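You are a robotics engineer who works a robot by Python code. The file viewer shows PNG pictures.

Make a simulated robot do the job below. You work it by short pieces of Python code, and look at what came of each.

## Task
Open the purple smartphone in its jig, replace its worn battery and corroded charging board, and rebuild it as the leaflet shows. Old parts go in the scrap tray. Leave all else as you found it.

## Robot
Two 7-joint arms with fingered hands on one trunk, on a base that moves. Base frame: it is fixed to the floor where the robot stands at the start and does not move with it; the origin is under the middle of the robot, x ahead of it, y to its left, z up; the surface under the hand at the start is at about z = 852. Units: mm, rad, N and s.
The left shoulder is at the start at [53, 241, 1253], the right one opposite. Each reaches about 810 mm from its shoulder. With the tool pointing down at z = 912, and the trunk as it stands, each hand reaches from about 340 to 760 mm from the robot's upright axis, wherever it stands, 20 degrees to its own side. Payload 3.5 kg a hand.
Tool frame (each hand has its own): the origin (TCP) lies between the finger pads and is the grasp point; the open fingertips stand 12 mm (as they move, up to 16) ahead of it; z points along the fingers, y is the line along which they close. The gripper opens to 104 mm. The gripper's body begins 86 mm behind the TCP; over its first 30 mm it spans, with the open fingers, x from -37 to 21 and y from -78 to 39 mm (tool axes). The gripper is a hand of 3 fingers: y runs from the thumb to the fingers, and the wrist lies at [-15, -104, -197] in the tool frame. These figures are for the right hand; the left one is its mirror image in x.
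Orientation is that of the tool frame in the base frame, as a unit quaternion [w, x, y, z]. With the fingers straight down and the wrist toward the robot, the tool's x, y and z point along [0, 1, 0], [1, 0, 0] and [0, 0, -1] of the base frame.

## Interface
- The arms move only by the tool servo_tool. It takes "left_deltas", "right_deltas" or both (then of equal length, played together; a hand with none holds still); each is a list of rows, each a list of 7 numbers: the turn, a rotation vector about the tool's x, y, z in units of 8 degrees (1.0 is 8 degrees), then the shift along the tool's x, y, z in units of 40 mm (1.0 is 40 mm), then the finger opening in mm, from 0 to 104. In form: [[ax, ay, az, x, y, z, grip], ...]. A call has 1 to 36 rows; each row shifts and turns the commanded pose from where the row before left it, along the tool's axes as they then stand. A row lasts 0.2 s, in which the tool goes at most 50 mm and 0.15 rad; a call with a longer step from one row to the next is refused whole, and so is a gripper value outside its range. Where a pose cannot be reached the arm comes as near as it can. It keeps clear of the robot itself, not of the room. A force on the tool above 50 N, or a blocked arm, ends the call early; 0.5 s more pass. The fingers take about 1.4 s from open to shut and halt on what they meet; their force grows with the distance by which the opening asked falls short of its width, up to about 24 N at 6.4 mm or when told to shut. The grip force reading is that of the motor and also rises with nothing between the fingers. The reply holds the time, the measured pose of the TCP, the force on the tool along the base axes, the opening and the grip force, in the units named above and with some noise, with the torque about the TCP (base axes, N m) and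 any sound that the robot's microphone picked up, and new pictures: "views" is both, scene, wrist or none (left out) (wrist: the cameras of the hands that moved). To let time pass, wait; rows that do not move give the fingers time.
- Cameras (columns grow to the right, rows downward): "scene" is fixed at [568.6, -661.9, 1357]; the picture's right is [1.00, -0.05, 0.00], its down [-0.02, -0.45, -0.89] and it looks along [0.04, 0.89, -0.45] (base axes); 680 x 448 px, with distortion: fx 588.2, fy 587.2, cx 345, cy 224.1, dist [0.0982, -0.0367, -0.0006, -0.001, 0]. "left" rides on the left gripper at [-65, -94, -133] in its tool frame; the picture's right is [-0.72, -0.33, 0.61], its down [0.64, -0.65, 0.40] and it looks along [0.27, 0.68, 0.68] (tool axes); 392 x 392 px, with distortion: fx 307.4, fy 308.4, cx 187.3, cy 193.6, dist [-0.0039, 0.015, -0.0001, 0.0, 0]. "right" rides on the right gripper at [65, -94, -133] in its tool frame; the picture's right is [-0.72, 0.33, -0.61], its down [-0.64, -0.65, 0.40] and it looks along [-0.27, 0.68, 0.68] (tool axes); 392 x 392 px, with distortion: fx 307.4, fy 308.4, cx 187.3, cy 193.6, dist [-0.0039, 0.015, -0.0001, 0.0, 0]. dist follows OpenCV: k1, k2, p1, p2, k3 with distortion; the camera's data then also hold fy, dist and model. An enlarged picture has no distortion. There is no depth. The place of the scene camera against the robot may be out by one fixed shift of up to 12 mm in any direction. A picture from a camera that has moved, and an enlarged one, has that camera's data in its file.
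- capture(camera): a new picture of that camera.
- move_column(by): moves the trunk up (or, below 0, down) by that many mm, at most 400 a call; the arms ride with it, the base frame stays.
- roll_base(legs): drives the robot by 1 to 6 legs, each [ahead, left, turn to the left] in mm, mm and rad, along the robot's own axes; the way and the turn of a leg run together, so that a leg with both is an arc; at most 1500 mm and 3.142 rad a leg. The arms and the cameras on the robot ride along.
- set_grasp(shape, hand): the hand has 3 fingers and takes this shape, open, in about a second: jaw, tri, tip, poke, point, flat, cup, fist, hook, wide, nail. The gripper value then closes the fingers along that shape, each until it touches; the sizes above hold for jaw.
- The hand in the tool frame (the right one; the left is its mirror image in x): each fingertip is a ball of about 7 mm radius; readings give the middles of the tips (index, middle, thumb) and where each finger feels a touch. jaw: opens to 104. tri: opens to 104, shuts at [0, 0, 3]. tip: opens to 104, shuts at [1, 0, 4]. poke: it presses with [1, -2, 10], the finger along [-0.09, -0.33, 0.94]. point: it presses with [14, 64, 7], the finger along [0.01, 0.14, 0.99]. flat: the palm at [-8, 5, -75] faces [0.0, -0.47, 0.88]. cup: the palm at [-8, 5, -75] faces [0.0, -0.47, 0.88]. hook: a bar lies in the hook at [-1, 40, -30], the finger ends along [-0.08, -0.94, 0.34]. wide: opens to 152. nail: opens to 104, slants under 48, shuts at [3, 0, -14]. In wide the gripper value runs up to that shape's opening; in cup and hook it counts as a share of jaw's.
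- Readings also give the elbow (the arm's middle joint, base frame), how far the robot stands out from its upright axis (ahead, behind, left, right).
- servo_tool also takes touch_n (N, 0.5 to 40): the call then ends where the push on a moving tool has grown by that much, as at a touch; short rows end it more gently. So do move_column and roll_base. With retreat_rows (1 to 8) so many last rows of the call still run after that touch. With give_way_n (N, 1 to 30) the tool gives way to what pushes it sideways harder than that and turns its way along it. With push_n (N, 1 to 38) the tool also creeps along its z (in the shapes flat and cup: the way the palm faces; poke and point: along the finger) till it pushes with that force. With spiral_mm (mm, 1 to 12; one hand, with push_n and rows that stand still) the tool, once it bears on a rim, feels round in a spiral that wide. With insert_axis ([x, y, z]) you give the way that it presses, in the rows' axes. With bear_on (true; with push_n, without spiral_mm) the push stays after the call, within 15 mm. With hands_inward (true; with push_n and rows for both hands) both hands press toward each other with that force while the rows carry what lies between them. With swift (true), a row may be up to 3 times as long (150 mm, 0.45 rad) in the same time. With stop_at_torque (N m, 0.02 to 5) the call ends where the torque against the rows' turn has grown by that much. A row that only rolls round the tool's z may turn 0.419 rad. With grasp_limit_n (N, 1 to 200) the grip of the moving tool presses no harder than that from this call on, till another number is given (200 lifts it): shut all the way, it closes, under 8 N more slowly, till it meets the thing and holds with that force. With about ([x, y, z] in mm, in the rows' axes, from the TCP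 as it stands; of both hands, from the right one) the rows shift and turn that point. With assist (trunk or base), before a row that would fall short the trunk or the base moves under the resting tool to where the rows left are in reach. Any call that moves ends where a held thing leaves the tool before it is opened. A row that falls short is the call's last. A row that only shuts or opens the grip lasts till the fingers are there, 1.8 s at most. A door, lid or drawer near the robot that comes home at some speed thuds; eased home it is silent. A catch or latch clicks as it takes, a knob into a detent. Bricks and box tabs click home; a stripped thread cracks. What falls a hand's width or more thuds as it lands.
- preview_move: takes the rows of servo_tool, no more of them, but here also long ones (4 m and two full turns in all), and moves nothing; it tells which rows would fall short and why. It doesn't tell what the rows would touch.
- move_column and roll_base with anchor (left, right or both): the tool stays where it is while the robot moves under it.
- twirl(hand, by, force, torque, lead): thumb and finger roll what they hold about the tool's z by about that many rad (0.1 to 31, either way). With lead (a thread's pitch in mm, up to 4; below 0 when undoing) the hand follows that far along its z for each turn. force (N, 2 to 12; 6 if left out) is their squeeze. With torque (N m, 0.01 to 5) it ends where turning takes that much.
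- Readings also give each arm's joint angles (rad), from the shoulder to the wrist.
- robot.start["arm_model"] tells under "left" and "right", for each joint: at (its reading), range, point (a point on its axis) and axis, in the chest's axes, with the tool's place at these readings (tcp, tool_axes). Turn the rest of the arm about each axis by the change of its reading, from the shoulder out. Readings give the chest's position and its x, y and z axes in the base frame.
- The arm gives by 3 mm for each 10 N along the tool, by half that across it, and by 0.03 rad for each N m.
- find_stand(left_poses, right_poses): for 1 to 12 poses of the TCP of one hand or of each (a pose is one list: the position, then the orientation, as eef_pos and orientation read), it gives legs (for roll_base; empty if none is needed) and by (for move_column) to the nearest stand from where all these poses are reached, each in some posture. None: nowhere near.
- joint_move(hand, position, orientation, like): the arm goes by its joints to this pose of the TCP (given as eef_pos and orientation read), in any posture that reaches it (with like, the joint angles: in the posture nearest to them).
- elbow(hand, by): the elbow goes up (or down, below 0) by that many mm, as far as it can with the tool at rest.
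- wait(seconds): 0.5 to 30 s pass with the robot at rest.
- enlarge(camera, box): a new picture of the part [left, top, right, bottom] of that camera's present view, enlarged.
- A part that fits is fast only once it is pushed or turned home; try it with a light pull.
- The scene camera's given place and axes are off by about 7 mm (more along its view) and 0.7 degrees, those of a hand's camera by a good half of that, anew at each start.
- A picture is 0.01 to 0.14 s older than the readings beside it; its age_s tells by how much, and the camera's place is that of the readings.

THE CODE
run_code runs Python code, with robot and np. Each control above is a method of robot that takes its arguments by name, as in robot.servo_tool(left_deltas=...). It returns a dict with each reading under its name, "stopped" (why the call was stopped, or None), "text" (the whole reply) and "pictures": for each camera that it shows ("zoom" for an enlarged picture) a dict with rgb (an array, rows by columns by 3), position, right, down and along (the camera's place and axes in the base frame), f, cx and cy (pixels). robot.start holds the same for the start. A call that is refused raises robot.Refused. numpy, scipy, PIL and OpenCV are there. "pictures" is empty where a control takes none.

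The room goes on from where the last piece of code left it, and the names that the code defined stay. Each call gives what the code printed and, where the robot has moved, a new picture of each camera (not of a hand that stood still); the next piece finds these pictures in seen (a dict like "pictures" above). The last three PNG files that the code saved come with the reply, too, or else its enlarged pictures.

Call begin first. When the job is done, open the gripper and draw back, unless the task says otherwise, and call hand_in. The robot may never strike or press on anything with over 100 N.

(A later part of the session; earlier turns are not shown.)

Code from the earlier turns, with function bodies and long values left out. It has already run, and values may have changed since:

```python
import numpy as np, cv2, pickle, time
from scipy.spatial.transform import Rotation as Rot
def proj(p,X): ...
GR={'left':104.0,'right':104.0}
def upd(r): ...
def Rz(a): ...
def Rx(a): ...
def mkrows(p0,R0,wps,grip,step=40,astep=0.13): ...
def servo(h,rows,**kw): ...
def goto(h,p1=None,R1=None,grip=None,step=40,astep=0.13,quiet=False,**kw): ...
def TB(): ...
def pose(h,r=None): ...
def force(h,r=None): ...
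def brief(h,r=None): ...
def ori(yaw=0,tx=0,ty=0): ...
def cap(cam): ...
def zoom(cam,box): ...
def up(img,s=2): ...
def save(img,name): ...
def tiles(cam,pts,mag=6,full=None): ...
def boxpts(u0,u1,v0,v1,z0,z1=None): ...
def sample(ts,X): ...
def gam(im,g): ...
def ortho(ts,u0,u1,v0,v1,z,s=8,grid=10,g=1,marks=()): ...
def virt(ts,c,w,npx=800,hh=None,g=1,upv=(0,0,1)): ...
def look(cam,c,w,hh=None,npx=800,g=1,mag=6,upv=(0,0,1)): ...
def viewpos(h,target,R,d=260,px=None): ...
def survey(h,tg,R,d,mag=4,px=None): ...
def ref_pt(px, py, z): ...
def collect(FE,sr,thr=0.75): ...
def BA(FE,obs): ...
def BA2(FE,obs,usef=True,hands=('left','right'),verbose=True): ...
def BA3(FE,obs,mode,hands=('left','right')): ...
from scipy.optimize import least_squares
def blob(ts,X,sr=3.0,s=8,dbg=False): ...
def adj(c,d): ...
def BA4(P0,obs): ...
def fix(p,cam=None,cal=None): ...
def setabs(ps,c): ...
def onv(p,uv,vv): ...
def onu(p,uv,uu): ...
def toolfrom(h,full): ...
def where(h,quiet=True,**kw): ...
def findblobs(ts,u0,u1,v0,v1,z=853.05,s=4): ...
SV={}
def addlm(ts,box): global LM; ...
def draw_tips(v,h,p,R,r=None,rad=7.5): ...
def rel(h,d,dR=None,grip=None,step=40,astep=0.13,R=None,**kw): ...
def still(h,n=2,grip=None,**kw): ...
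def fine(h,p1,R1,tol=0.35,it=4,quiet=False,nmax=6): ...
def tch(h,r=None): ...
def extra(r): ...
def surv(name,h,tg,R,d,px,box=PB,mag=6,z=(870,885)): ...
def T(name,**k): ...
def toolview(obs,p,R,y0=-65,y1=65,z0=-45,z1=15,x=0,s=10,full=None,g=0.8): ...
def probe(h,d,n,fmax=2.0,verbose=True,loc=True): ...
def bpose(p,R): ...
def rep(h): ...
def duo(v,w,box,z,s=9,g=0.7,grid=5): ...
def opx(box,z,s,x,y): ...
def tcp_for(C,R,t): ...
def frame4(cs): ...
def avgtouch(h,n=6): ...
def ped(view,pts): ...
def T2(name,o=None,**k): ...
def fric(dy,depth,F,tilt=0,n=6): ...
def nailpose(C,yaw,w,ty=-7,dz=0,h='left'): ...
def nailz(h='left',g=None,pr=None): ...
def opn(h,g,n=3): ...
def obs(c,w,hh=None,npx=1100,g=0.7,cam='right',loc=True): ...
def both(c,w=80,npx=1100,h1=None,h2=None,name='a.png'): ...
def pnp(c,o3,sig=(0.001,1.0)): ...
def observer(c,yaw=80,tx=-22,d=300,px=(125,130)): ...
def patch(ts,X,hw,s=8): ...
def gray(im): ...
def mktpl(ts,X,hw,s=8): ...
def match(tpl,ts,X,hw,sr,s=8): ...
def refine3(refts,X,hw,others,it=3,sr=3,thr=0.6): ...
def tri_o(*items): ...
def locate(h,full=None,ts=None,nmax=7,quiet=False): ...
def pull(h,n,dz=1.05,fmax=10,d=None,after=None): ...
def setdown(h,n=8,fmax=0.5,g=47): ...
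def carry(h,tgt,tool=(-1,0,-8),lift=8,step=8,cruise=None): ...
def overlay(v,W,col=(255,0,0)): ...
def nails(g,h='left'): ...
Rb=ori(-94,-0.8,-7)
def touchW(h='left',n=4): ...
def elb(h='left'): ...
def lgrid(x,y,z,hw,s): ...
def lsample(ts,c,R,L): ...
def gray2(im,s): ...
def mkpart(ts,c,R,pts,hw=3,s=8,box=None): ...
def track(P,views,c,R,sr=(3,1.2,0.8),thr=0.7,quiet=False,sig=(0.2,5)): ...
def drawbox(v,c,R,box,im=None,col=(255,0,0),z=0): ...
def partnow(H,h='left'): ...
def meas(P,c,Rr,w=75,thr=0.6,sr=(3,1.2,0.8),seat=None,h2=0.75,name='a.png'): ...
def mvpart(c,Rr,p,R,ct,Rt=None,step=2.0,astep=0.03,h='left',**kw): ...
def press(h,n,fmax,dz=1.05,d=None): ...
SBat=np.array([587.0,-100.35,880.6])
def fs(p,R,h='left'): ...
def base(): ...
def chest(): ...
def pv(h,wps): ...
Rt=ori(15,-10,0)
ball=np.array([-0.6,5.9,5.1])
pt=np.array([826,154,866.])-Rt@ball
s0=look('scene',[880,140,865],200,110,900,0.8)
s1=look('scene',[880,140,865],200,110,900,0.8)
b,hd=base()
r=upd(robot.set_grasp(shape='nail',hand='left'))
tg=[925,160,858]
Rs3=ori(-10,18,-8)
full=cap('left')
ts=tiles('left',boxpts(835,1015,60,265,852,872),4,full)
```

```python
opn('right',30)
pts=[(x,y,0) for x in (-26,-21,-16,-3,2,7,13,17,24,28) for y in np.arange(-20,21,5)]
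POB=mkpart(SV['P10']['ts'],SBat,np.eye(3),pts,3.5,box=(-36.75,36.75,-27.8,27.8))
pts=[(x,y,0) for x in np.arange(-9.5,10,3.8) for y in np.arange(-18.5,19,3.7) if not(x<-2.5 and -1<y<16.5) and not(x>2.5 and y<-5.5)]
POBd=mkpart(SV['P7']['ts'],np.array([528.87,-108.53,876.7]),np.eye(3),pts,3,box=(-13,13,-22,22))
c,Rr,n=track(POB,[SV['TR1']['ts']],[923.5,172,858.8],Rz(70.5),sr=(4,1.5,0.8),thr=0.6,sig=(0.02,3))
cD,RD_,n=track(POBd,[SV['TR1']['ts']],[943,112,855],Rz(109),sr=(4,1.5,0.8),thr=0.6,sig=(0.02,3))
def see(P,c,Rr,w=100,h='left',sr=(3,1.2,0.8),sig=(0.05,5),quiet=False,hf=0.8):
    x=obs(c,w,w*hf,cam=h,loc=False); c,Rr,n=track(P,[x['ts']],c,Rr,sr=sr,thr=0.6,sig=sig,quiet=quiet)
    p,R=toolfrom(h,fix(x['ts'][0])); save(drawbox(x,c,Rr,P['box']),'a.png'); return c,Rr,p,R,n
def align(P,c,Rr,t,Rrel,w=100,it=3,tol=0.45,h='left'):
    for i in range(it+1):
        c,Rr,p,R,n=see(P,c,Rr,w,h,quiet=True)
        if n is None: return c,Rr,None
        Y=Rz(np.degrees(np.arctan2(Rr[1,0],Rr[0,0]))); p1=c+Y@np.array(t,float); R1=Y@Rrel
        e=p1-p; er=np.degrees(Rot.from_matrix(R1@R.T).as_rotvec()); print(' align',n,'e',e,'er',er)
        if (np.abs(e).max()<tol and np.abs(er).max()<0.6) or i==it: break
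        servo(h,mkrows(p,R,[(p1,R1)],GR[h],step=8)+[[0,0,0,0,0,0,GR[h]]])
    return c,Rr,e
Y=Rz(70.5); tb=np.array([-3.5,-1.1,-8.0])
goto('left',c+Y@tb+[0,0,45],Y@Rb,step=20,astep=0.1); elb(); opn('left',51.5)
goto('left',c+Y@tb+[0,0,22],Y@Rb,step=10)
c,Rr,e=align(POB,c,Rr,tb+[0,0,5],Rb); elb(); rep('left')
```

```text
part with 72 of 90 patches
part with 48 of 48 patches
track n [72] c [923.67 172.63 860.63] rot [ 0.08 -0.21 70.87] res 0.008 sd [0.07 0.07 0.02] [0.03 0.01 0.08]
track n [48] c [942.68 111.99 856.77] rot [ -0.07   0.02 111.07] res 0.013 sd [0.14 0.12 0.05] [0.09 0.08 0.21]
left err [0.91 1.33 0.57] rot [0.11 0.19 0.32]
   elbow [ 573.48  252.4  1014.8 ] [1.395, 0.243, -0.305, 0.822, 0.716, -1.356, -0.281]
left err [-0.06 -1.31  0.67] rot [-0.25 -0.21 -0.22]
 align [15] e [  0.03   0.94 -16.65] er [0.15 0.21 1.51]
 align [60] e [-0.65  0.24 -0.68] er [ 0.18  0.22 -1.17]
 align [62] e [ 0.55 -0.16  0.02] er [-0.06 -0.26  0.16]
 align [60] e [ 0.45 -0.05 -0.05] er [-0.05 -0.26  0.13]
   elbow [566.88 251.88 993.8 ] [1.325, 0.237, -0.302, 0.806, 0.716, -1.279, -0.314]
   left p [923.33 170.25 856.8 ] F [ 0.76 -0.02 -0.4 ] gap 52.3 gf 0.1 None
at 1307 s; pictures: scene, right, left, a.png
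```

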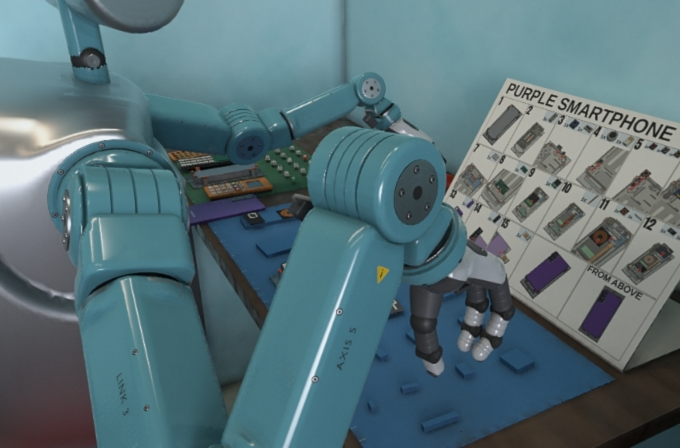

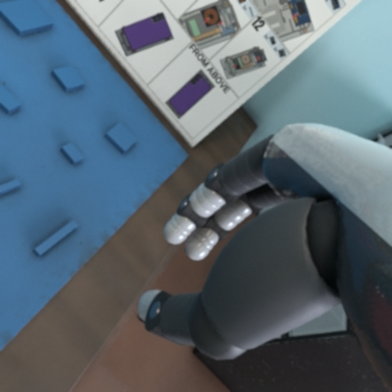

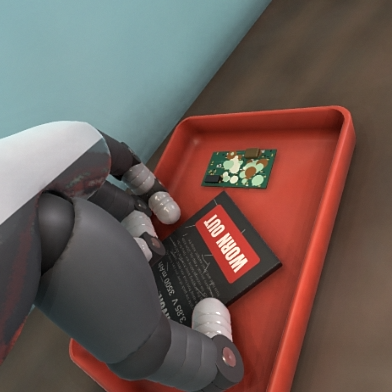

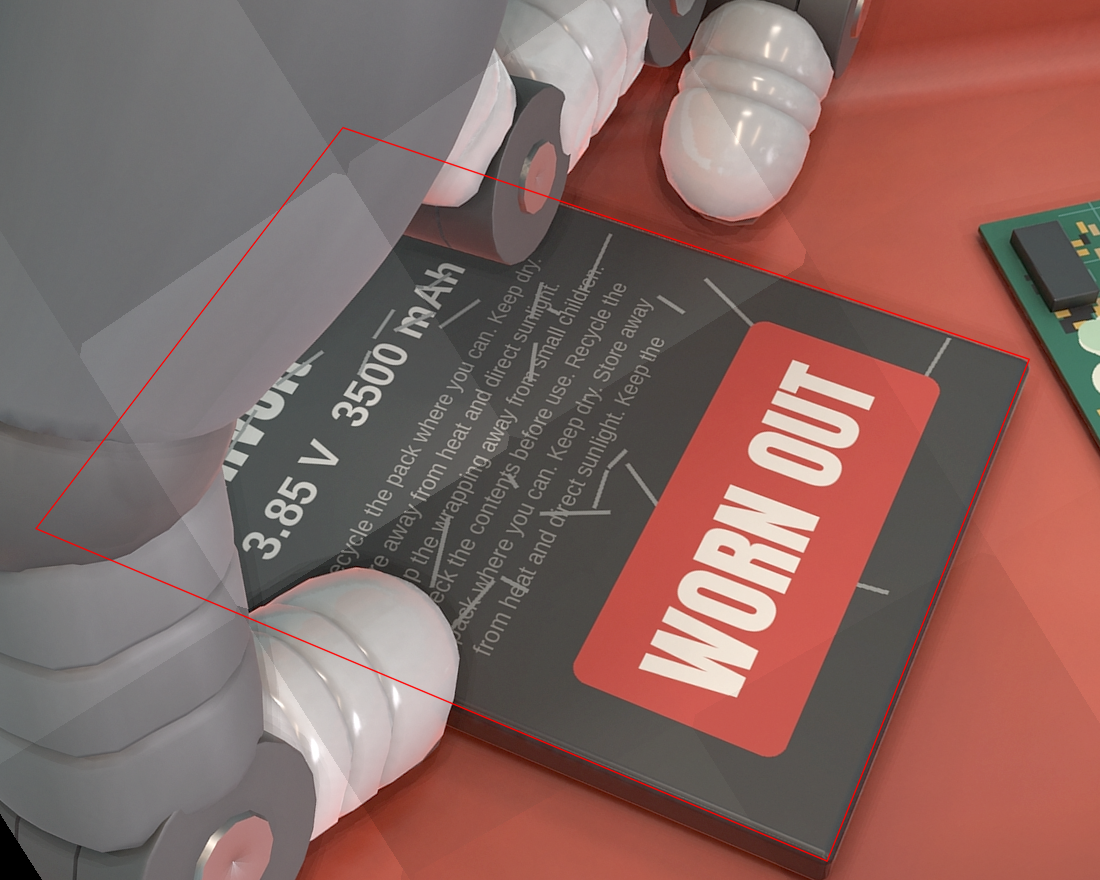

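```python
p,f=probe('left',[0,0,-1.08],5,1.0,loc=False)
r=still('left',3,grip=46.5); rep('left'); r=still('left',3,grasp_limit_n=10); avgtouch('left',2)
pull('left',2,dz=1.5,fmax=3); r=rel('left',[0,0,4],step=2); st=r['stopped']
c,Rr,p,R,n=see(POB,c+[0,0,6],Rr); print(R.T@(c-p))
ok=n is not None and not st and abs((R.T@(c-p))[2]+8)<1.5
if ok:
    for d,stp in (([0,0,20],4),([-30,150,0],6),([0,0,-22],3)):
        r=rel('left',d,step=stp,touch_n=3 if d[2]<0 else None) if d[2]<0 else rel('left',d,step=stp); rep('left'); elb()
        if r['stopped']: ok=False; break
if ok:
    p,f=probe('left',[0,0,-1.3],8,0.9,loc=False)
    r=opn('left',55); rel('left',[0,0,8],step=2); rel('left',[0,0,40],step=10); rep('left')
save(up(cap('left')['rgb'],2),'b.png')
```

```text
0 [923.75 170.93 854.4 ] F [ 0.01 -0.08  0.38] gap 52.3 None
   1 [923.65 169.99 854.4 ] F [ 0.15 -0.35 -0.06] gap 52.3 None
   2 [923.41 169.44 853.4 ] F [0.07 0.13 0.01] gap 52.3 None
   3 [922.68 168.57 851.9 ] F [-0.26 -0.1   0.35] gap 51.4 None
   4 [922.04 170.06 852.7 ] F [-0.37  0.2   0.7 ] gap 52.3 [[0.6, 27.5, -7.7], None, [0.9, -28.1, -7.3]]
   left p [922.04 170.06 853.  ] F [-0.37 -0.06  1.32] gap 51.5 gf 5.4 [[2.1, 28.1, -5.9], None, [1.1, -28.1, -6.6]]
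   idx [ 1.95 27.9  -5.85] mid None th [  1.15 -28.2   -6.35] F [0.12 0.08 2.72] gap,gf [51.5  5.1] tips [  0.1  31.3 -12.2   0.  -33.5 -12.1]
   left p [923.97 168.75 852.4 ] F [-0.02 -0.16  0.35] gap 51.5 gf 5.0 [[3.0, 28.2, -5.5], None, [1.1, -27.9, -6.4]]
   left p [923.7  168.87 853.3 ] F [-0.31 -0.09 -0.61] gap 51.7 gf 9.6 [[2.9, 28.0, -5.1], None, [3.3, -27.7, -4.2]]
track n [59] c [922.19 172.38 864.83] rot [ 0.53 -1.92 70.68] res 0.011 sd [0.05 0.05 0.03] [0.04 0.01 0.05]
[ 2.23 -0.68 -6.97]
   left p [922.7 169.1 878.5] F [-0.3   0.79 -0.4 ] gap 51.7 gf 10.1 [[2.9, 28.1, -5.2], None, [3.0, -28.1, -4.1]]
   elbow [ 569.9   253.47 1000.6 ] [1.356, 0.241, -0.3, 0.826, 0.714, -1.325, -0.293]
   left p [892.68 319.35 878.5 ] F [ 0.15 -0.4  -0.6 ] gap 51.7 gf 9.9 [[3.3, 28.0, -5.1], None, [3.0, -28.1, -3.7]]
   elbow [ 547.33  324.61 1011.8 ] [1.349, 0.478, -0.183, 0.754, 0.848, -1.395, -0.571]
   left p [894.38 319.46 855.5 ] F [ 0.2  -0.53 -0.1 ] gap 51.7 gf 10.1 [[2.4, 27.8, -5.0], None, [3.0, -28.3, -2.8]]
   elbow [ 545.22  319.96 1005.3 ] [1.321, 0.469, -0.18, 0.726, 0.852, -1.351, -0.599]
   0 [894.23 319.63 856.  ] F [ 0.62 -0.39  0.02] gap 51.7 [[3.3, 27.8, -4.8], None, [2.8, -27.8, -2.7]]
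   1 [893.76 319.08 852.8 ] F [ 0.29 -0.22  0.35] gap 51.7 [[2.8, 28.6, -5.2], None, [3.2, -27.7, -4.0]]
   2 [894.61 318.03 851.4 ] F [ 0.03 -0.44  0.24] gap 51.7 [[2.5, 27.6, -4.9], None, [3.1, -27.8, -3.4]]
   3 [894.77 318.4  850.9 ] F [ 0.31 -0.69  0.61] gap 51.7 [[3.7, 27.4, -4.9], None, [3.5, -28.4, -3.0]]
   4 [894.51 319.51 849.8 ] F [-0.12 -0.33  0.79] gap 51.7 [[2.2, 28.1, -4.2], None, [3.1, -27.9, -4.1]]
   5 [893.77 320.06 848.4 ] F [ 0.27 -0.24  2.6 ] gap 51.7 [[1.9, 28.7, -4.8], None, [2.2, -27.0, -4.2]]
   left p [894.   319.85 896.7 ] F [ 0.26  0.1  -0.2 ] gap 55.0 gf 0.1 None
at 1340 s; pictures: scene, left, a.png, b.png
```

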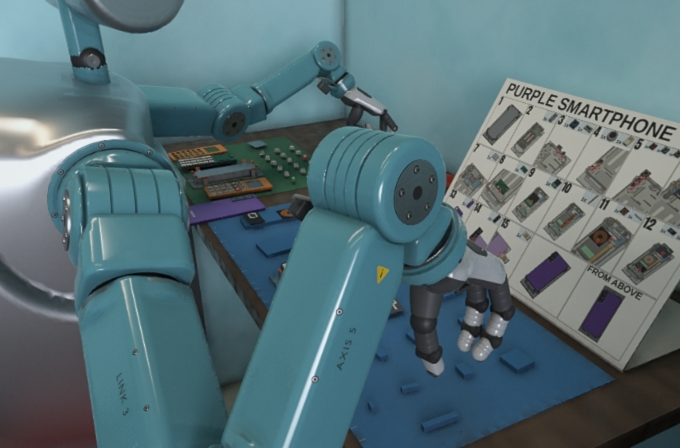

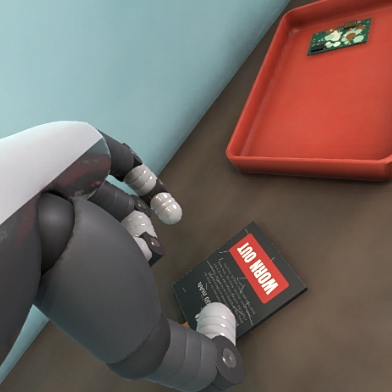

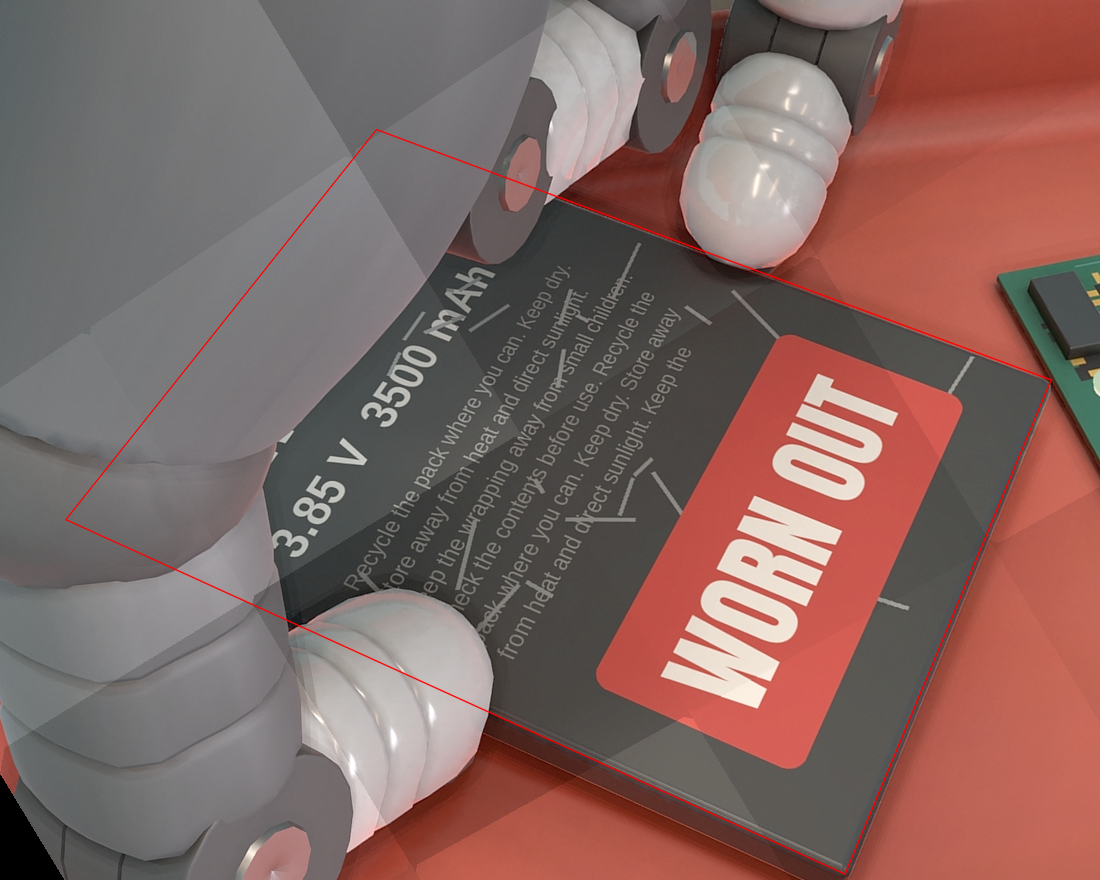

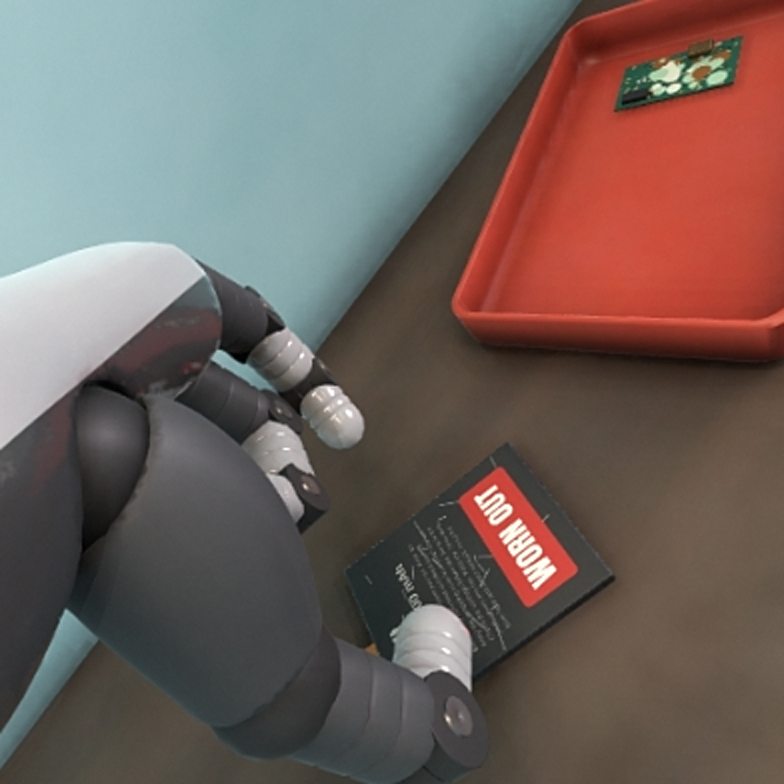

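```python
cOB=np.array([893,323,856.6])
Ru=nailpose([0,0,0],-93,9.0,-7)[1]; tu=np.array([-5.9,6.8,-6.9]); Y=Rz(111)
opn('left',44); opn('left',9.5)
print(pv('left',[(cD+Y@tu+[0,0,45],Y@Ru),(cD+Y@tu,Y@Ru)]))
goto('left',cD+Y@tu+[0,0,45],Y@Ru,step=20,astep=0.1); elb()
goto('left',cD+Y@tu+[0,0,12],Y@Ru,step=10)
c,Rr,e=align(POBd,cD,RD_,tu+[0,0,5],Ru,w=70); elb(); rep('left')
```

```text
every row is in reach
left err [ 0.08 -1.6   0.33] rot [-0.11 -0.18  0.48]
   elbow [ 579.48  186.35 1012.1 ] [1.395, 0.026, -0.419, 0.864, 0.162, -1.415, 0.66]
left err [ 0.83 -0.18  0.13] rot [-0.17  0.03 -0.15]
 align [8] e [-2.09 -0.34 -7.31] er [0.11 0.24 0.46]
 align [6] e [ 0.61 -0.59 -0.75] er [-0.08 -0.22 -1.19]
 align [3] e [-1.44 -0.08  0.81] er [-0.12 -0.25 -3.44]
 align [7] e [ 0.98 -0.61 -1.23] er [0.25 0.16 4.37]
   elbow [571.63 190.34 989.1 ] [1.321, 0.045, -0.415, 0.867, 0.197, -1.326, 0.578]
   left p [936.97 105.79 855.  ] F [-0.11  0.49 -0.1 ] gap 9.3 gf 0.1 None
at 1349 s; pictures: scene, left, a.png
```

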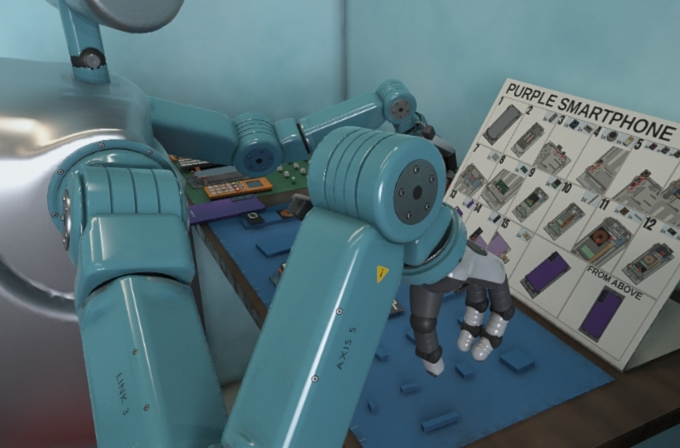

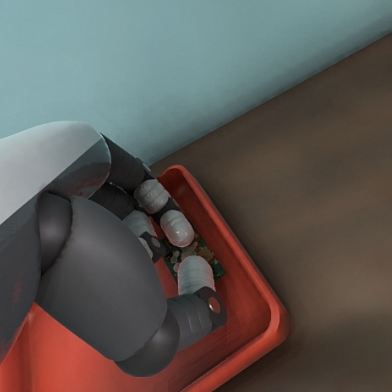

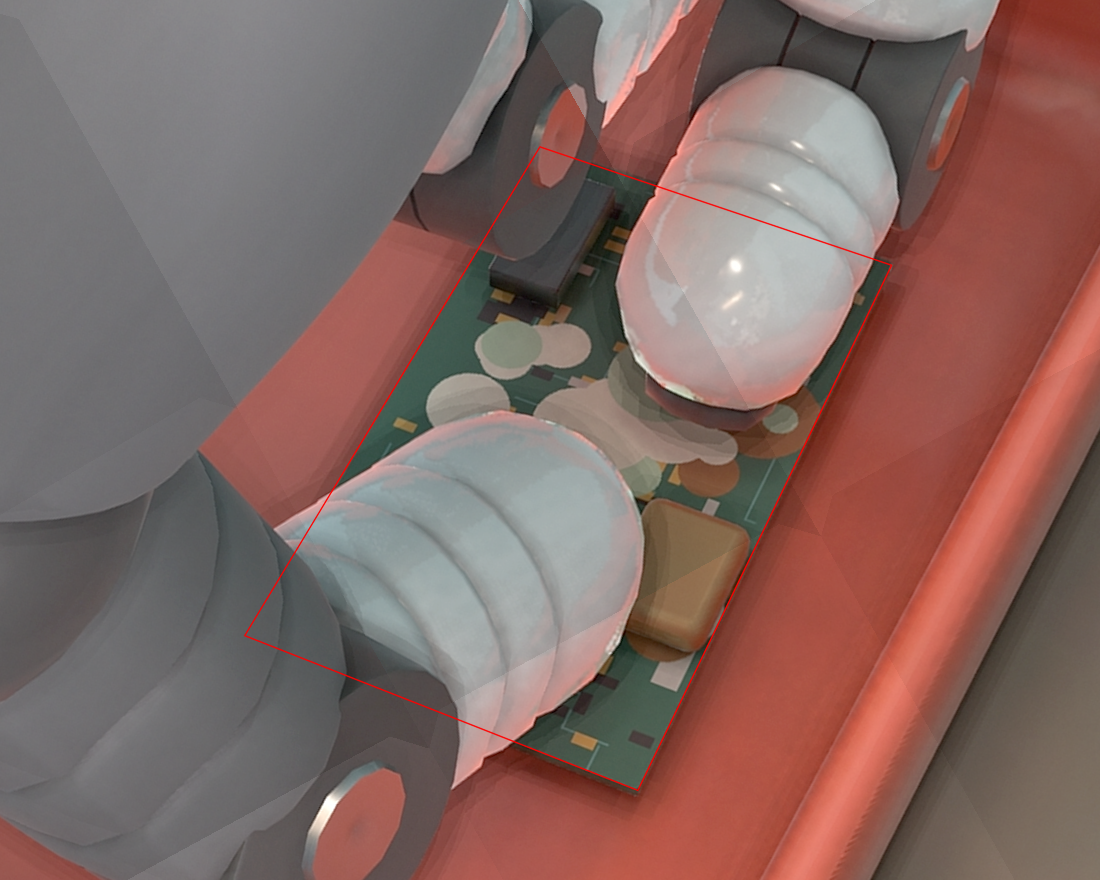

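```python
c,Rr,e=align(POBd,c,Rr,tu+[0,0,5],Ru,w=70,it=1)
p,f=probe('left',[0,0,-1.08],7,0.8,loc=False)
rel('left',[0,0,1.05]); r=still('left',5,grip=0,grasp_limit_n=5); avgtouch('left',2)
pull('left',2,dz=1.5,fmax=3); r=rel('left',[0,0,3],step=1.5); ok=not r['stopped']; avgtouch('left',2)
c,Rr,p,R,n=see(POBd,c+[0,0,5],Rr,w=70,sig=(0.1,3)); print(R.T@(c-p))
```

```text
align [7] e [ 1.09 -0.51 -1.4 ] er [0.25 0.16 4.36]
 align [8] e [0.29 0.71 1.02] er [0.13 0.1  0.09]
   0 [936.43 103.4  852.7 ] F [ 0.01  0.17 -0.23] gap 9.3 None
   1 [935.86 103.11 851.9 ] F [ 0.17  0.57 -0.49] gap 9.3 None
   2 [936.9  102.97 850.3 ] F [ 0.05  0.14 -0.39] gap 9.3 None
   3 [937.62 103.85 849.1 ] F [ 0.01  0.05 -0.07] gap 9.3 None
   4 [939.02 102.56 848.8 ] F [ 0.12 -0.01 -0.46] gap 9.3 None
   5 [937.09 102.66 847.3 ] F [ 0.58 -0.34  3.31] gap 9.6 [[-4.5, 13.7, -7.1], None, None]
   idx [-2.05  6.15 -8.05] mid None th [-1.6  -5.75 -7.7 ] F [0.89 0.25 1.29] gap,gf [5.9  5.05] tips [ -3.6   8.9 -13.3  -2.3 -10.5 -15.3]
   left p [937.77 103.67 848.8 ] F [-0.06  0.13 -0.16] gap 5.6 gf 4.9 [[0.6, 3.0, -7.7], None, [-0.3, -6.5, -8.2]]
   left p [937.6  103.31 850.9 ] F [-0.31  0.03 -0.03] gap 5.6 gf 4.6 [[0.2, 3.2, -8.3], None, [-0.3, -6.4, -7.4]]
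   idx [ 0.1   3.   -8.35] mid None th [-0.05 -5.55 -8.  ] F [-0.21  0.16 -0.05] gap,gf [5.6  4.95] tips [ -3.6   8.9 -13.3  -2.3 -10.5 -15.3]
track n [12] c [939.36 111.37 863.59] rot [  1.46   1.19 110.26] res 0.012 sd [0.47 0.42 0.24] [0.2  0.28 0.44]
[ 6.52  5.4  -9.9 ]
at 1365 s; pictures: scene, left, a.png
```

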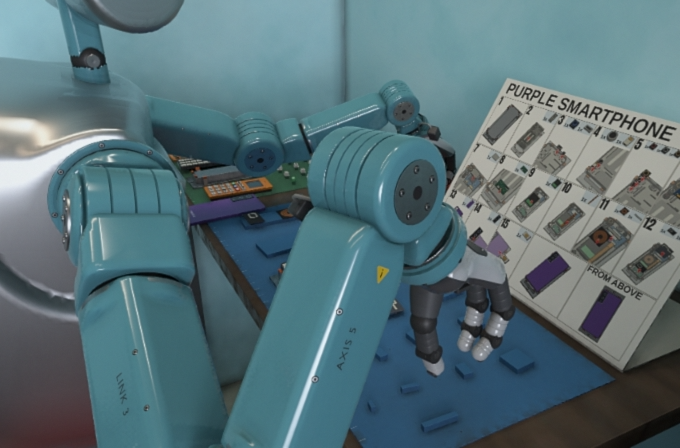

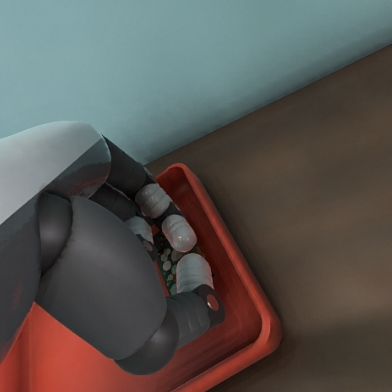

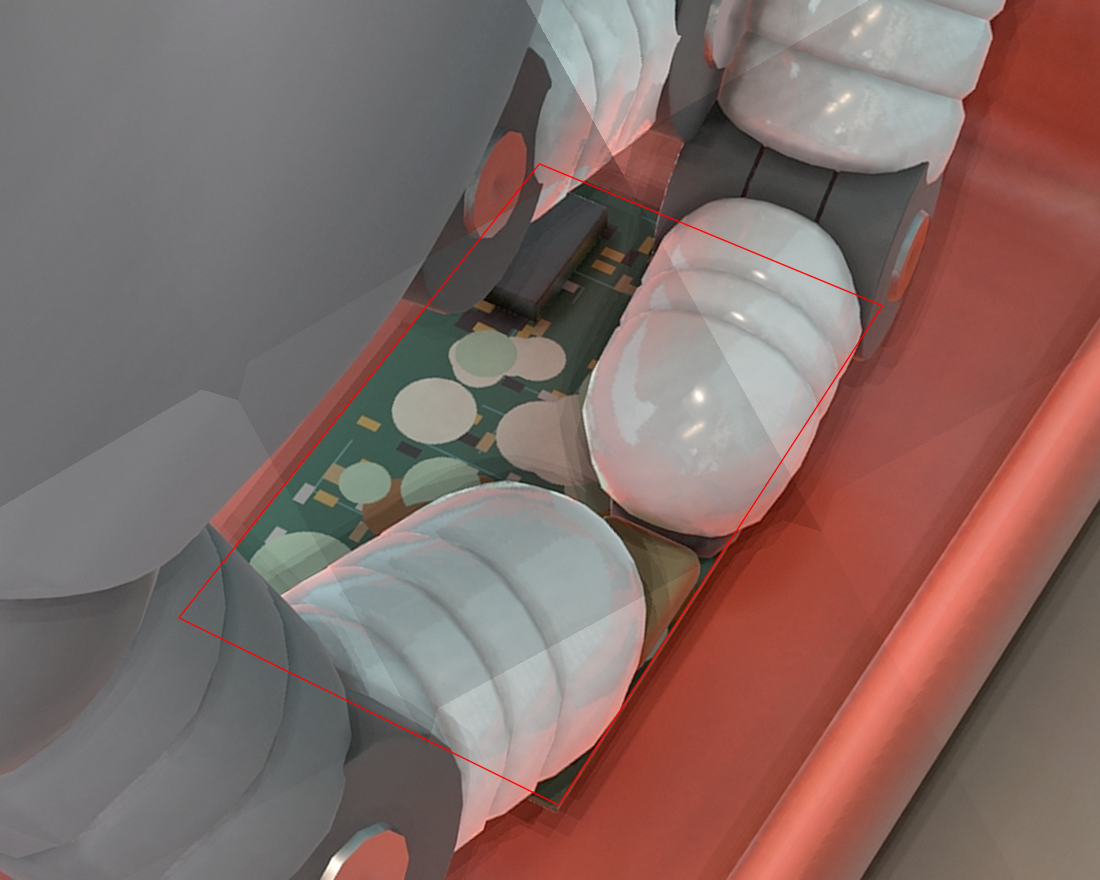

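```python
ok=True
for d,stp in (([0,0,18],3),([-45,-75,0],5),([0,0,-20],3)):
    r=rel('left',d,step=stp); rep('left'); elb()
    if r['stopped']: ok=False; break
if ok:
    p,f=probe('left',[0,0,-1.3],9,0.8,loc=False)
    r=opn('left',11); rel('left',[0,0,8],step=2); rel('left',[0,0,50],step=10); rep('left')
save(up(cap('left')['rgb'],2),'b.png')
```

```text
left p [936.54 102.91 873.3 ] F [0.07 0.63 0.3 ] gap 5.6 gf 5.4 [[0.0, 2.7, -8.0], None, [0.8, -6.1, -7.6]]
   elbow [575.21 184.66 997.3 ] [1.356, 0.026, -0.414, 0.86, 0.152, -1.381, 0.651]
   left p [893.03  26.89 871.4 ] F [-0.66  0.74  0.1 ] gap 5.6 gf 4.8 [[0.1, 4.0, -8.3], None, [-0.3, -5.2, -7.4]]
   elbow [566.72 166.88 977.5 ] [1.278, -0.019, -0.579, 1.089, 0.155, -1.531, 0.857]
   left p [893.39  27.93 852.  ] F [-0.82  0.37  0.4 ] gap 5.6 gf 5.1 [[0.4, 3.0, -8.2], None, [0.3, -6.2, -8.5]]
   elbow [557.06 164.45 968.5 ] [1.243, -0.017, -0.586, 1.082, 0.143, -1.494, 0.866]
   0 [892.69  26.38 850.8 ] F [-0.29  0.11  0.13] gap 5.6 [[-0.1, 3.3, -8.2], None, [-0.1, -5.8, -7.5]]
   1 [892.59  27.86 849.2 ] F [-0.09  0.23  0.34] gap 5.6 [[-0.4, 4.0, -8.2], None, [0.4, -5.9, -7.4]]
   2 [893.46  28.34 847.9 ] F [-0.31  0.48  0.27] gap 5.6 [[-0.7, 2.5, -8.3], None, [-0.5, -5.7, -8.5]]
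   3 [893.19  27.25 847.3 ] F [-0.35 -0.02 -0.17] gap 5.6 [[-0.1, 2.9, -7.6], None, [-0.5, -6.4, -7.9]]
   4 [892.65  27.28 844.9 ] F [-0.38  0.13 -0.34] gap 5.6 [[0.4, 2.4, -7.9], None, [0.5, -5.6, -8.1]]
   5 [893.15  27.16 843.2 ] F [-0.18 -0.01  0.28] gap 5.6 [[-0.2, 2.9, -8.7], None, [0.2, -5.9, -8.6]]
   6 [892.34  26.1  843.8 ] F [-0.38  0.44  3.65] gap 5.5 [[-2.3, 5.7, -8.2], None, [-0.9, -6.9, -7.5]]
   left p [893.71  28.88 900.  ] F [ 0.05 -0.13 -1.  ] gap 11.1 gf 0.0 None
at 1386 s; pictures: scene, left, b.png
```

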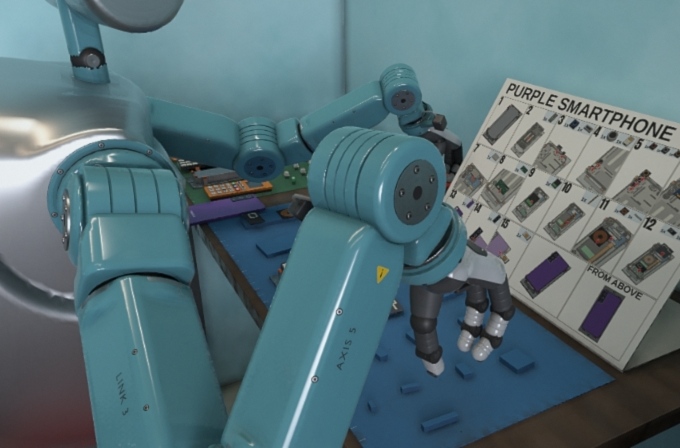

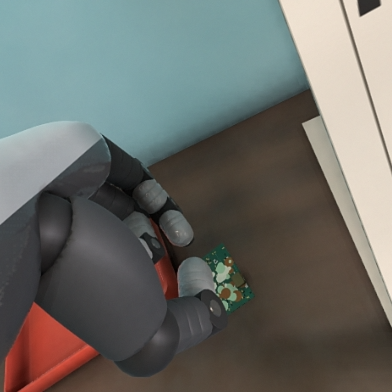

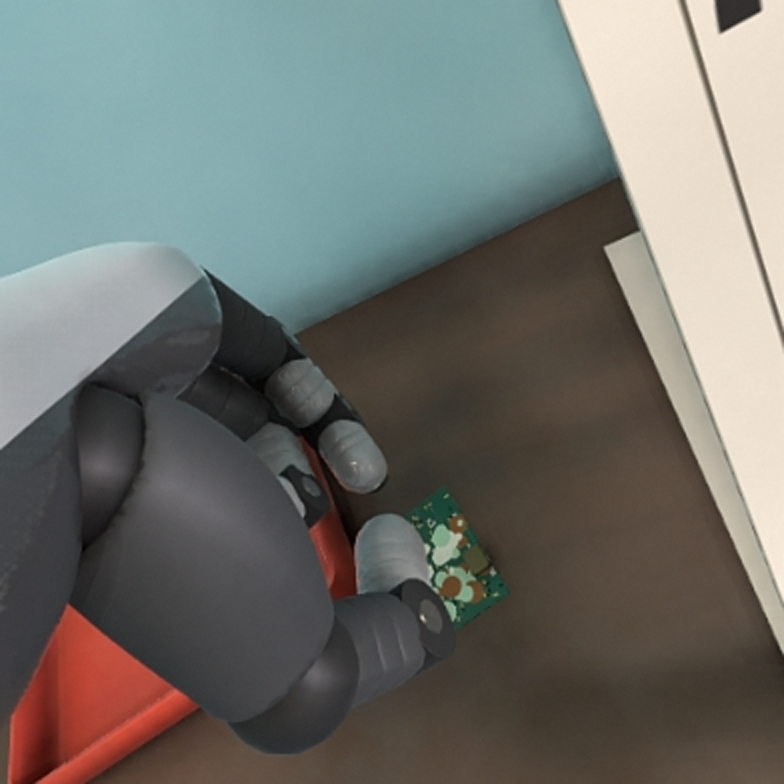

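```python
cOD=np.array([895.5,36,852.8])
rel('left',[-30,90,30],step=15)
r=upd(robot.set_grasp(shape='jaw',hand='left')); GR['left']=104; opn('left',24)
Rt=ori(17.5); pt=np.array([870,142.6,868.5])
goto('left',pt+[0,0,30],Rt,step=20); elb()
x=obs([880,145,868],120,100,cam='left',loc=False); p,R=toolfrom('left',fix(x['ts'][0]))
save(np.hstack([ortho(x['ts'],835,915,100,190,871,s=6,grid=10,marks=[p,p+R@[0,12,0],p+R@[0,-12,0]]),cv2.resize(x['rgb'],(528,480))]),'a.png'); print(p)
```

```text
left err [1.   0.07 0.2 ] rot [ 0.07 -0.25 -0.01]
   elbow [554.2  264.86 976.4 ] [1.274, 0.326, -0.7, 1.403, 0.356, -1.656, 0.824]
[868.43 143.76 898.48]
at 1393 s; pictures: scene, left, a.png
```

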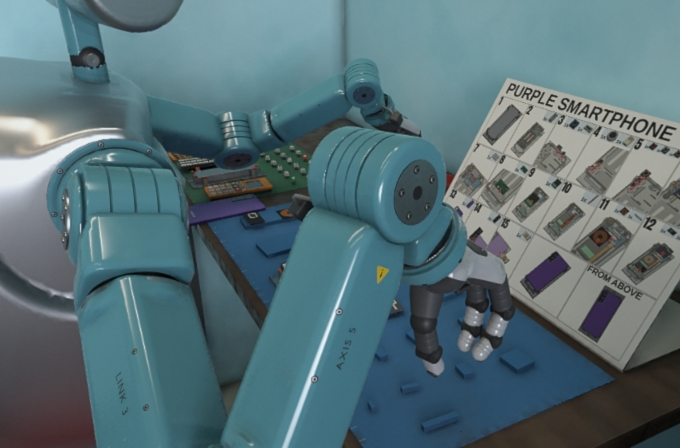

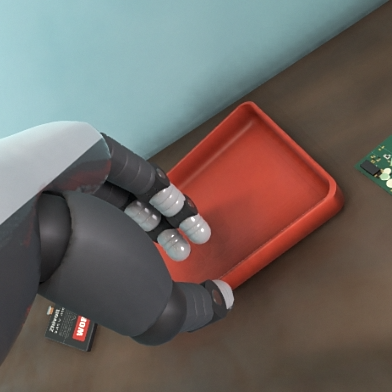

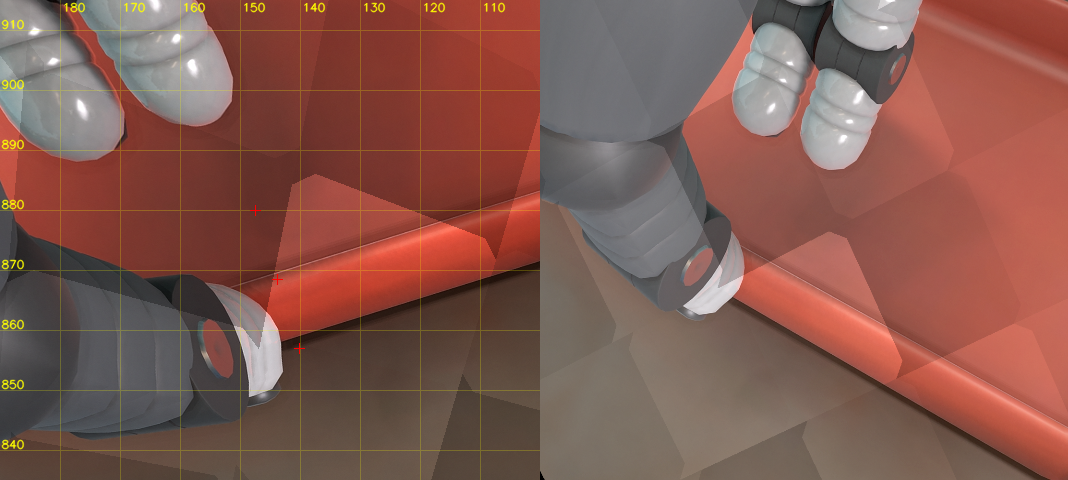

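```python
r=rel('left',[0,0,-29.5],step=5,touch_n=2); rep('left')
r=still('left',5,grip=0,grasp_limit_n=16); avgtouch('left',2)
r=rel('left',[0,0,12],step=2); avgtouch('left',3)
r=rel('left',[-20,0,20],step=4); avgtouch('left',2)
b,hd=base(); print(pv('right',[(b+[330,-250,1080],ori(60,-10))]))
goto('right',b+[380,-200,1060],ori(70,-20),step=25,quiet=True); elb('right')
v=look('right',[900,160,895],220,130,1000,0.8); x=look('left',[900,160,895],200,150,1000,0.8); save(np.vstack([v['rgb'],x['rgb']]),'a.png')
```

```text
left p [871.47 143.45 867.7 ] F [-0.12  0.71 -0.1 ] gap 24.5 gf 0.1 None
   idx [-6.3  1.2  3.1] mid [9.65 0.55 3.95] th [ 0.   -2.05  3.05] F [ 0.04 -0.09  0.03] gap,gf [ 0.   16.05] tips [-6.7  6.2  3.1  0.  -7.   2.6]
   idx [-6.2   1.8   2.97] mid [10.2   1.4   4.17] th [-0.13 -2.17  3.13] F [ 0.05 -0.12 -0.42] gap,gf [ 0.  15.8] tips [-6.3  6.2  4.5  0.  -7.   2.6]
   idx [-5.55  1.95  3.15] mid [10.    1.45  2.95] th [ 0.3  -2.55  2.95] F [-0.08 -0.04 -0.8 ] gap,gf [ 0.  15.7] tips [-6.3  6.2  4.5 -1.5 -5.5  2.3]
every row is in reach
   elbow [ 319.08 -590.6  1144.2 ] [0.021, 1.684, 0.576, 2.307, 2.37, -0.864, -0.541]
at 1407 s; pictures: scene, right, left, a.png
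```

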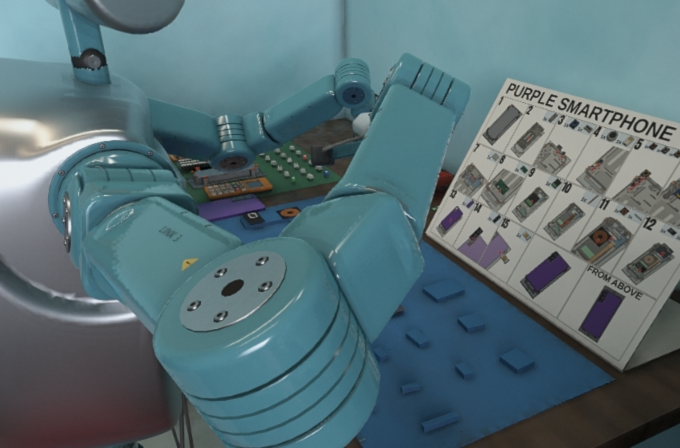

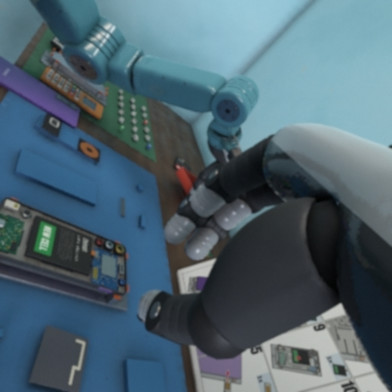

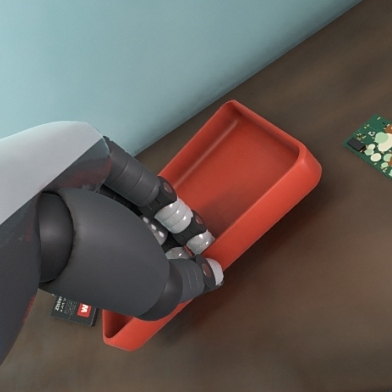

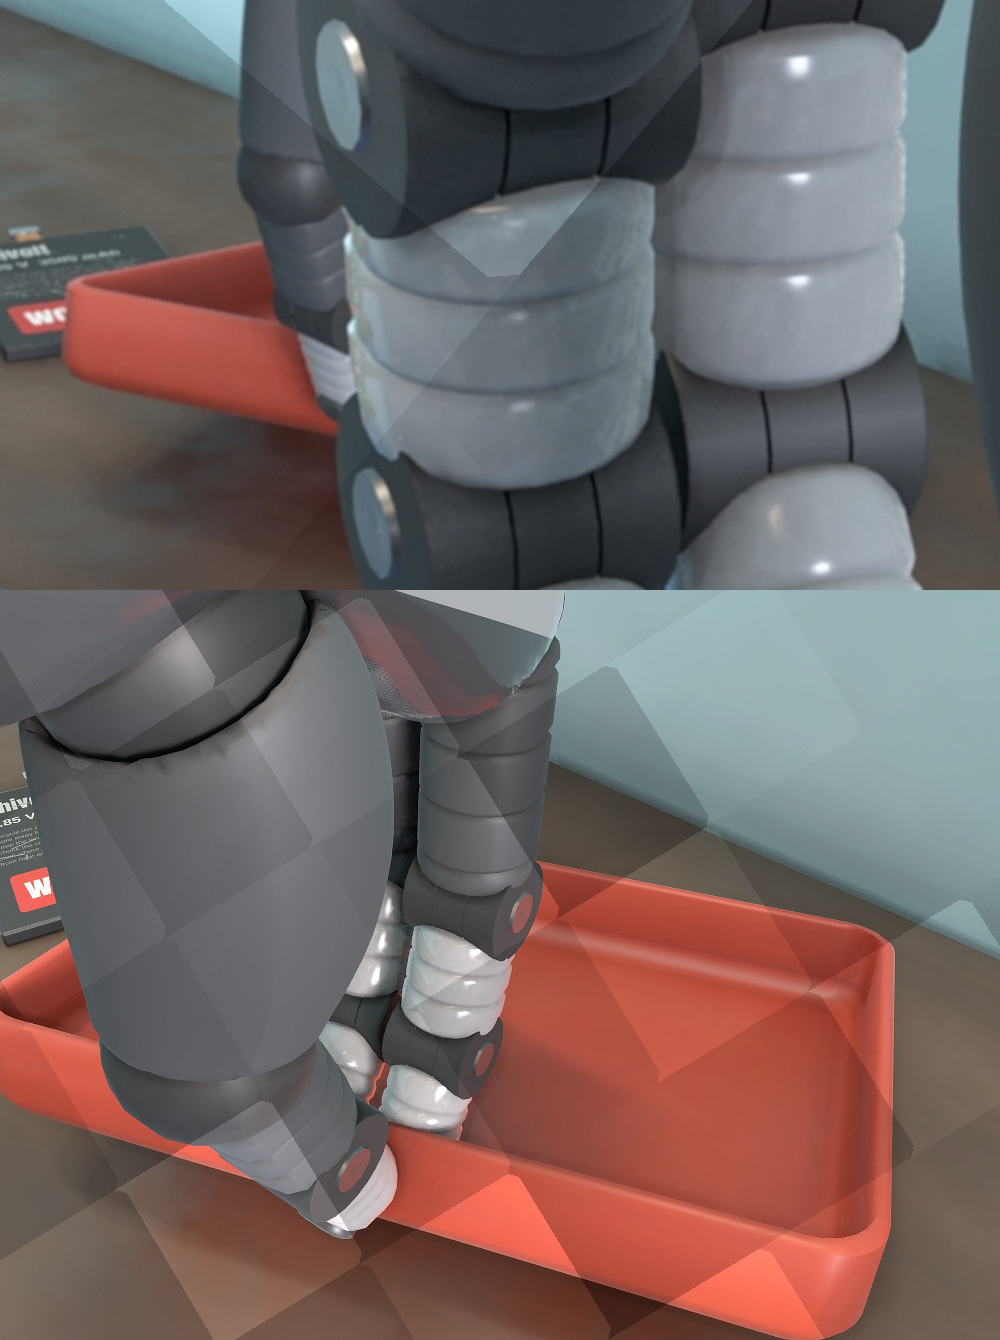

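```python
src='''
def rrect(L,W,r,z,n=5):
    P=[]
    for sx,sy,a0 in ((1,1,0),(-1,1,90),(-1,-1,180),(1,-1,270)):
        for a in np.radians(a0+np.linspace(0,90,n)): P.append([sx*(L/2-r)+r*np.cos(a),sy*(W/2-r)+r*np.sin(a),z])
    return np.array(P)
def f_red(im):
    f=im.astype(np.float32)+8; return np.clip((np.log(f[...,0]/np.maximum(f[...,1],f[...,2]))-0.25)/0.25,0,1)
def f_purple(im):
    f=im.astype(np.float32)+8; return np.clip((np.log(np.minimum(f[...,0]*1.15,f[...,2])/f[...,1])-0.1)/0.15,0,1)
def fitsil(views,M,c,R,feat,srs=(30,12,5),sig=(0.15,8),quiet=False):
    c=np.array(c,float); c0,R0=c.copy(),R.copy(); Fs=[cv2.GaussianBlur(feat(v['rgb']),(0,0),1.0) for v in views]
    for sr in srs:
        ob=[]
        for k,(v,F) in enumerate(zip(views,Fs)):
            H,W=F.shape; uv=proj(v,M@R.T+c); hi=cv2.convexHull(uv.astype(np.float32),returnPoints=False).ravel(); cen=uv[hi].mean(0)
            dep=(M@R.T+c-v['position'])@v['along']; blank=(v['rgb'].sum(2)==0).astype(np.float32)
            for a,b in zip(hi,np.roll(hi,-1)):
                e=uv[b]-uv[a]; ln=np.linalg.norm(e)
                if ln<4: continue
                nrm=np.array([e[1],-e[0]])/ln; nrm*=np.sign(nrm@(uv[a]-cen)); m=max(1,int(ln/14))
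                for t in (np.arange(m)+.5)/m:
                    q=uv[a]+e*t; t3=(t/dep[b])/(t/dep[b]+(1-t)/dep[a]); s=np.arange(-sr-4,sr+5); xy=(q+s[:,None]*nrm).astype(np.float32)
                    if xy.min()<0 or xy[:,0].max()>W-1 or xy[:,1].max()>H-1: continue
                    if cv2.remap(blank,xy[None,:,0],xy[None,:,1],cv2.INTER_NEAREST).max()>0: continue
                    pr=cv2.remap(F,xy[None,:,0],xy[None,:,1],cv2.INTER_LINEAR)[0]; g=pr[:-6]-pr[6:]; j=int(np.argmax(g))
                    if g[j]<0.45: continue
                    w=np.clip(pr[j:j+6]-pr[j+1:j+7],0,None); off=(w*(s[j:j+6]+.5)).sum()/w.sum()
                    ob.append((k,M[a]+(M[b]-M[a])*t3,q+off*nrm,nrm,dep[a]/v['f']))
        if len(ob)<8: print('fitsil: too few',len(ob)); return c,R,None
        K=np.array([o[0] for o in ob]); Q=np.array([o[1] for o in ob]); T=np.array([o[2] for o in ob]); N=np.array([o[3] for o in ob]); S=np.array([o[4] for o in ob])
        def f(x):
            X=Q@(Rot.from_rotvec(x[:3]).as_matrix()@R0).T+c0+x[3:]; r=np.zeros(len(Q))
            for k,v in enumerate(views):
                m=K==k
                if m.any(): r[m]=((proj(v,X[m]).reshape(-1,2)-T[m])*N[m]).sum(1)*S[m]
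            return np.r_[r/0.3,x[:3]/sig[0],x[3:]/sig[1]]
        x0=np.r_[Rot.from_matrix(R@R0.T).as_rotvec(),c-c0]
        so=least_squares(f,x0,x_scale=[.01]*3+[1]*3,loss='soft_l1',f_scale=2); so=least_squares(f,so.x,x_scale=[.01]*3+[1]*3,loss='cauchy',f_scale=1.5)
        R=Rot.from_rotvec(so.x[:3]).as_matrix()@R0; c=c0+so.x[3:]
    if not quiet: print('fitsil n',np.bincount(K),'res',np.round(np.median(np.abs(so.fun[:-6]))*0.3,2),'dc',c-c0,'drot',np.degrees(so.x[:3]))
    return c,R,len(ob)
def drawM(v,loops,c,R,im=None,col=(255,255,0)):
    im=v['rgb'].copy() if im is None else im
    for Lp in loops: cv2.polylines(im,[np.round(proj(v,Lp@R.T+c)*8).astype(np.int32)],True,col,1,cv2.LINE_AA,3)
    return im
'''
open('lib11.py','w').write(src); exec(src)
TRL=[rrect(160,112,8,0),rrect(160,112,8,-17),rrect(156,108,6,-19.5)]; TRM=np.vstack(TRL)   # origin: centre of rim plane, x long axis, z open side
t0=virt(SV['TR1']['ts'],[922,159,865],220,1000,200,0.8)
c,Rr,n=fitsil([t0],TRM,[922,159,871],Rz(107.5),f_red,sig=(0.003,8)); print(c); a=drawM(t0,TRL,c,Rr)
p,R=toolfrom('left',fix(x['ts'][0])); Rt_=R@Rx(7)@np.array([[1,0,0],[0,-1,0],[0,0,-1.]]); ct=p+R@np.array([0,-0.3,-3.3])+Rt_@np.array([0,-54.5,0])
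ct,Rt_,n=fitsil([x],TRM,ct,Rt_,f_red); HT=(R.T@(ct-p),R.T@Rt_); print(HT)
save(np.vstack([a,drawM(x,TRL,ct,Rt_)]),'a.png')
```

```text
fitsil n [158] res 0.21 dc [ 0.8   0.71 -0.07] drot [-2.16  1.13 -0.63]
[922.8  159.71 870.93]
fitsil n [76] res 0.04 dc [-2.28  4.07 -4.87] drot [-2.12  5.07  4.85]
(array([ 4.57, 52.83,  8.21]), array([[ 1.  , -0.08,  0.02],
       [-0.08, -0.97,  0.22],
       [ 0.  , -0.22, -0.98]]))
at 1407 s; pictures: a.png
```

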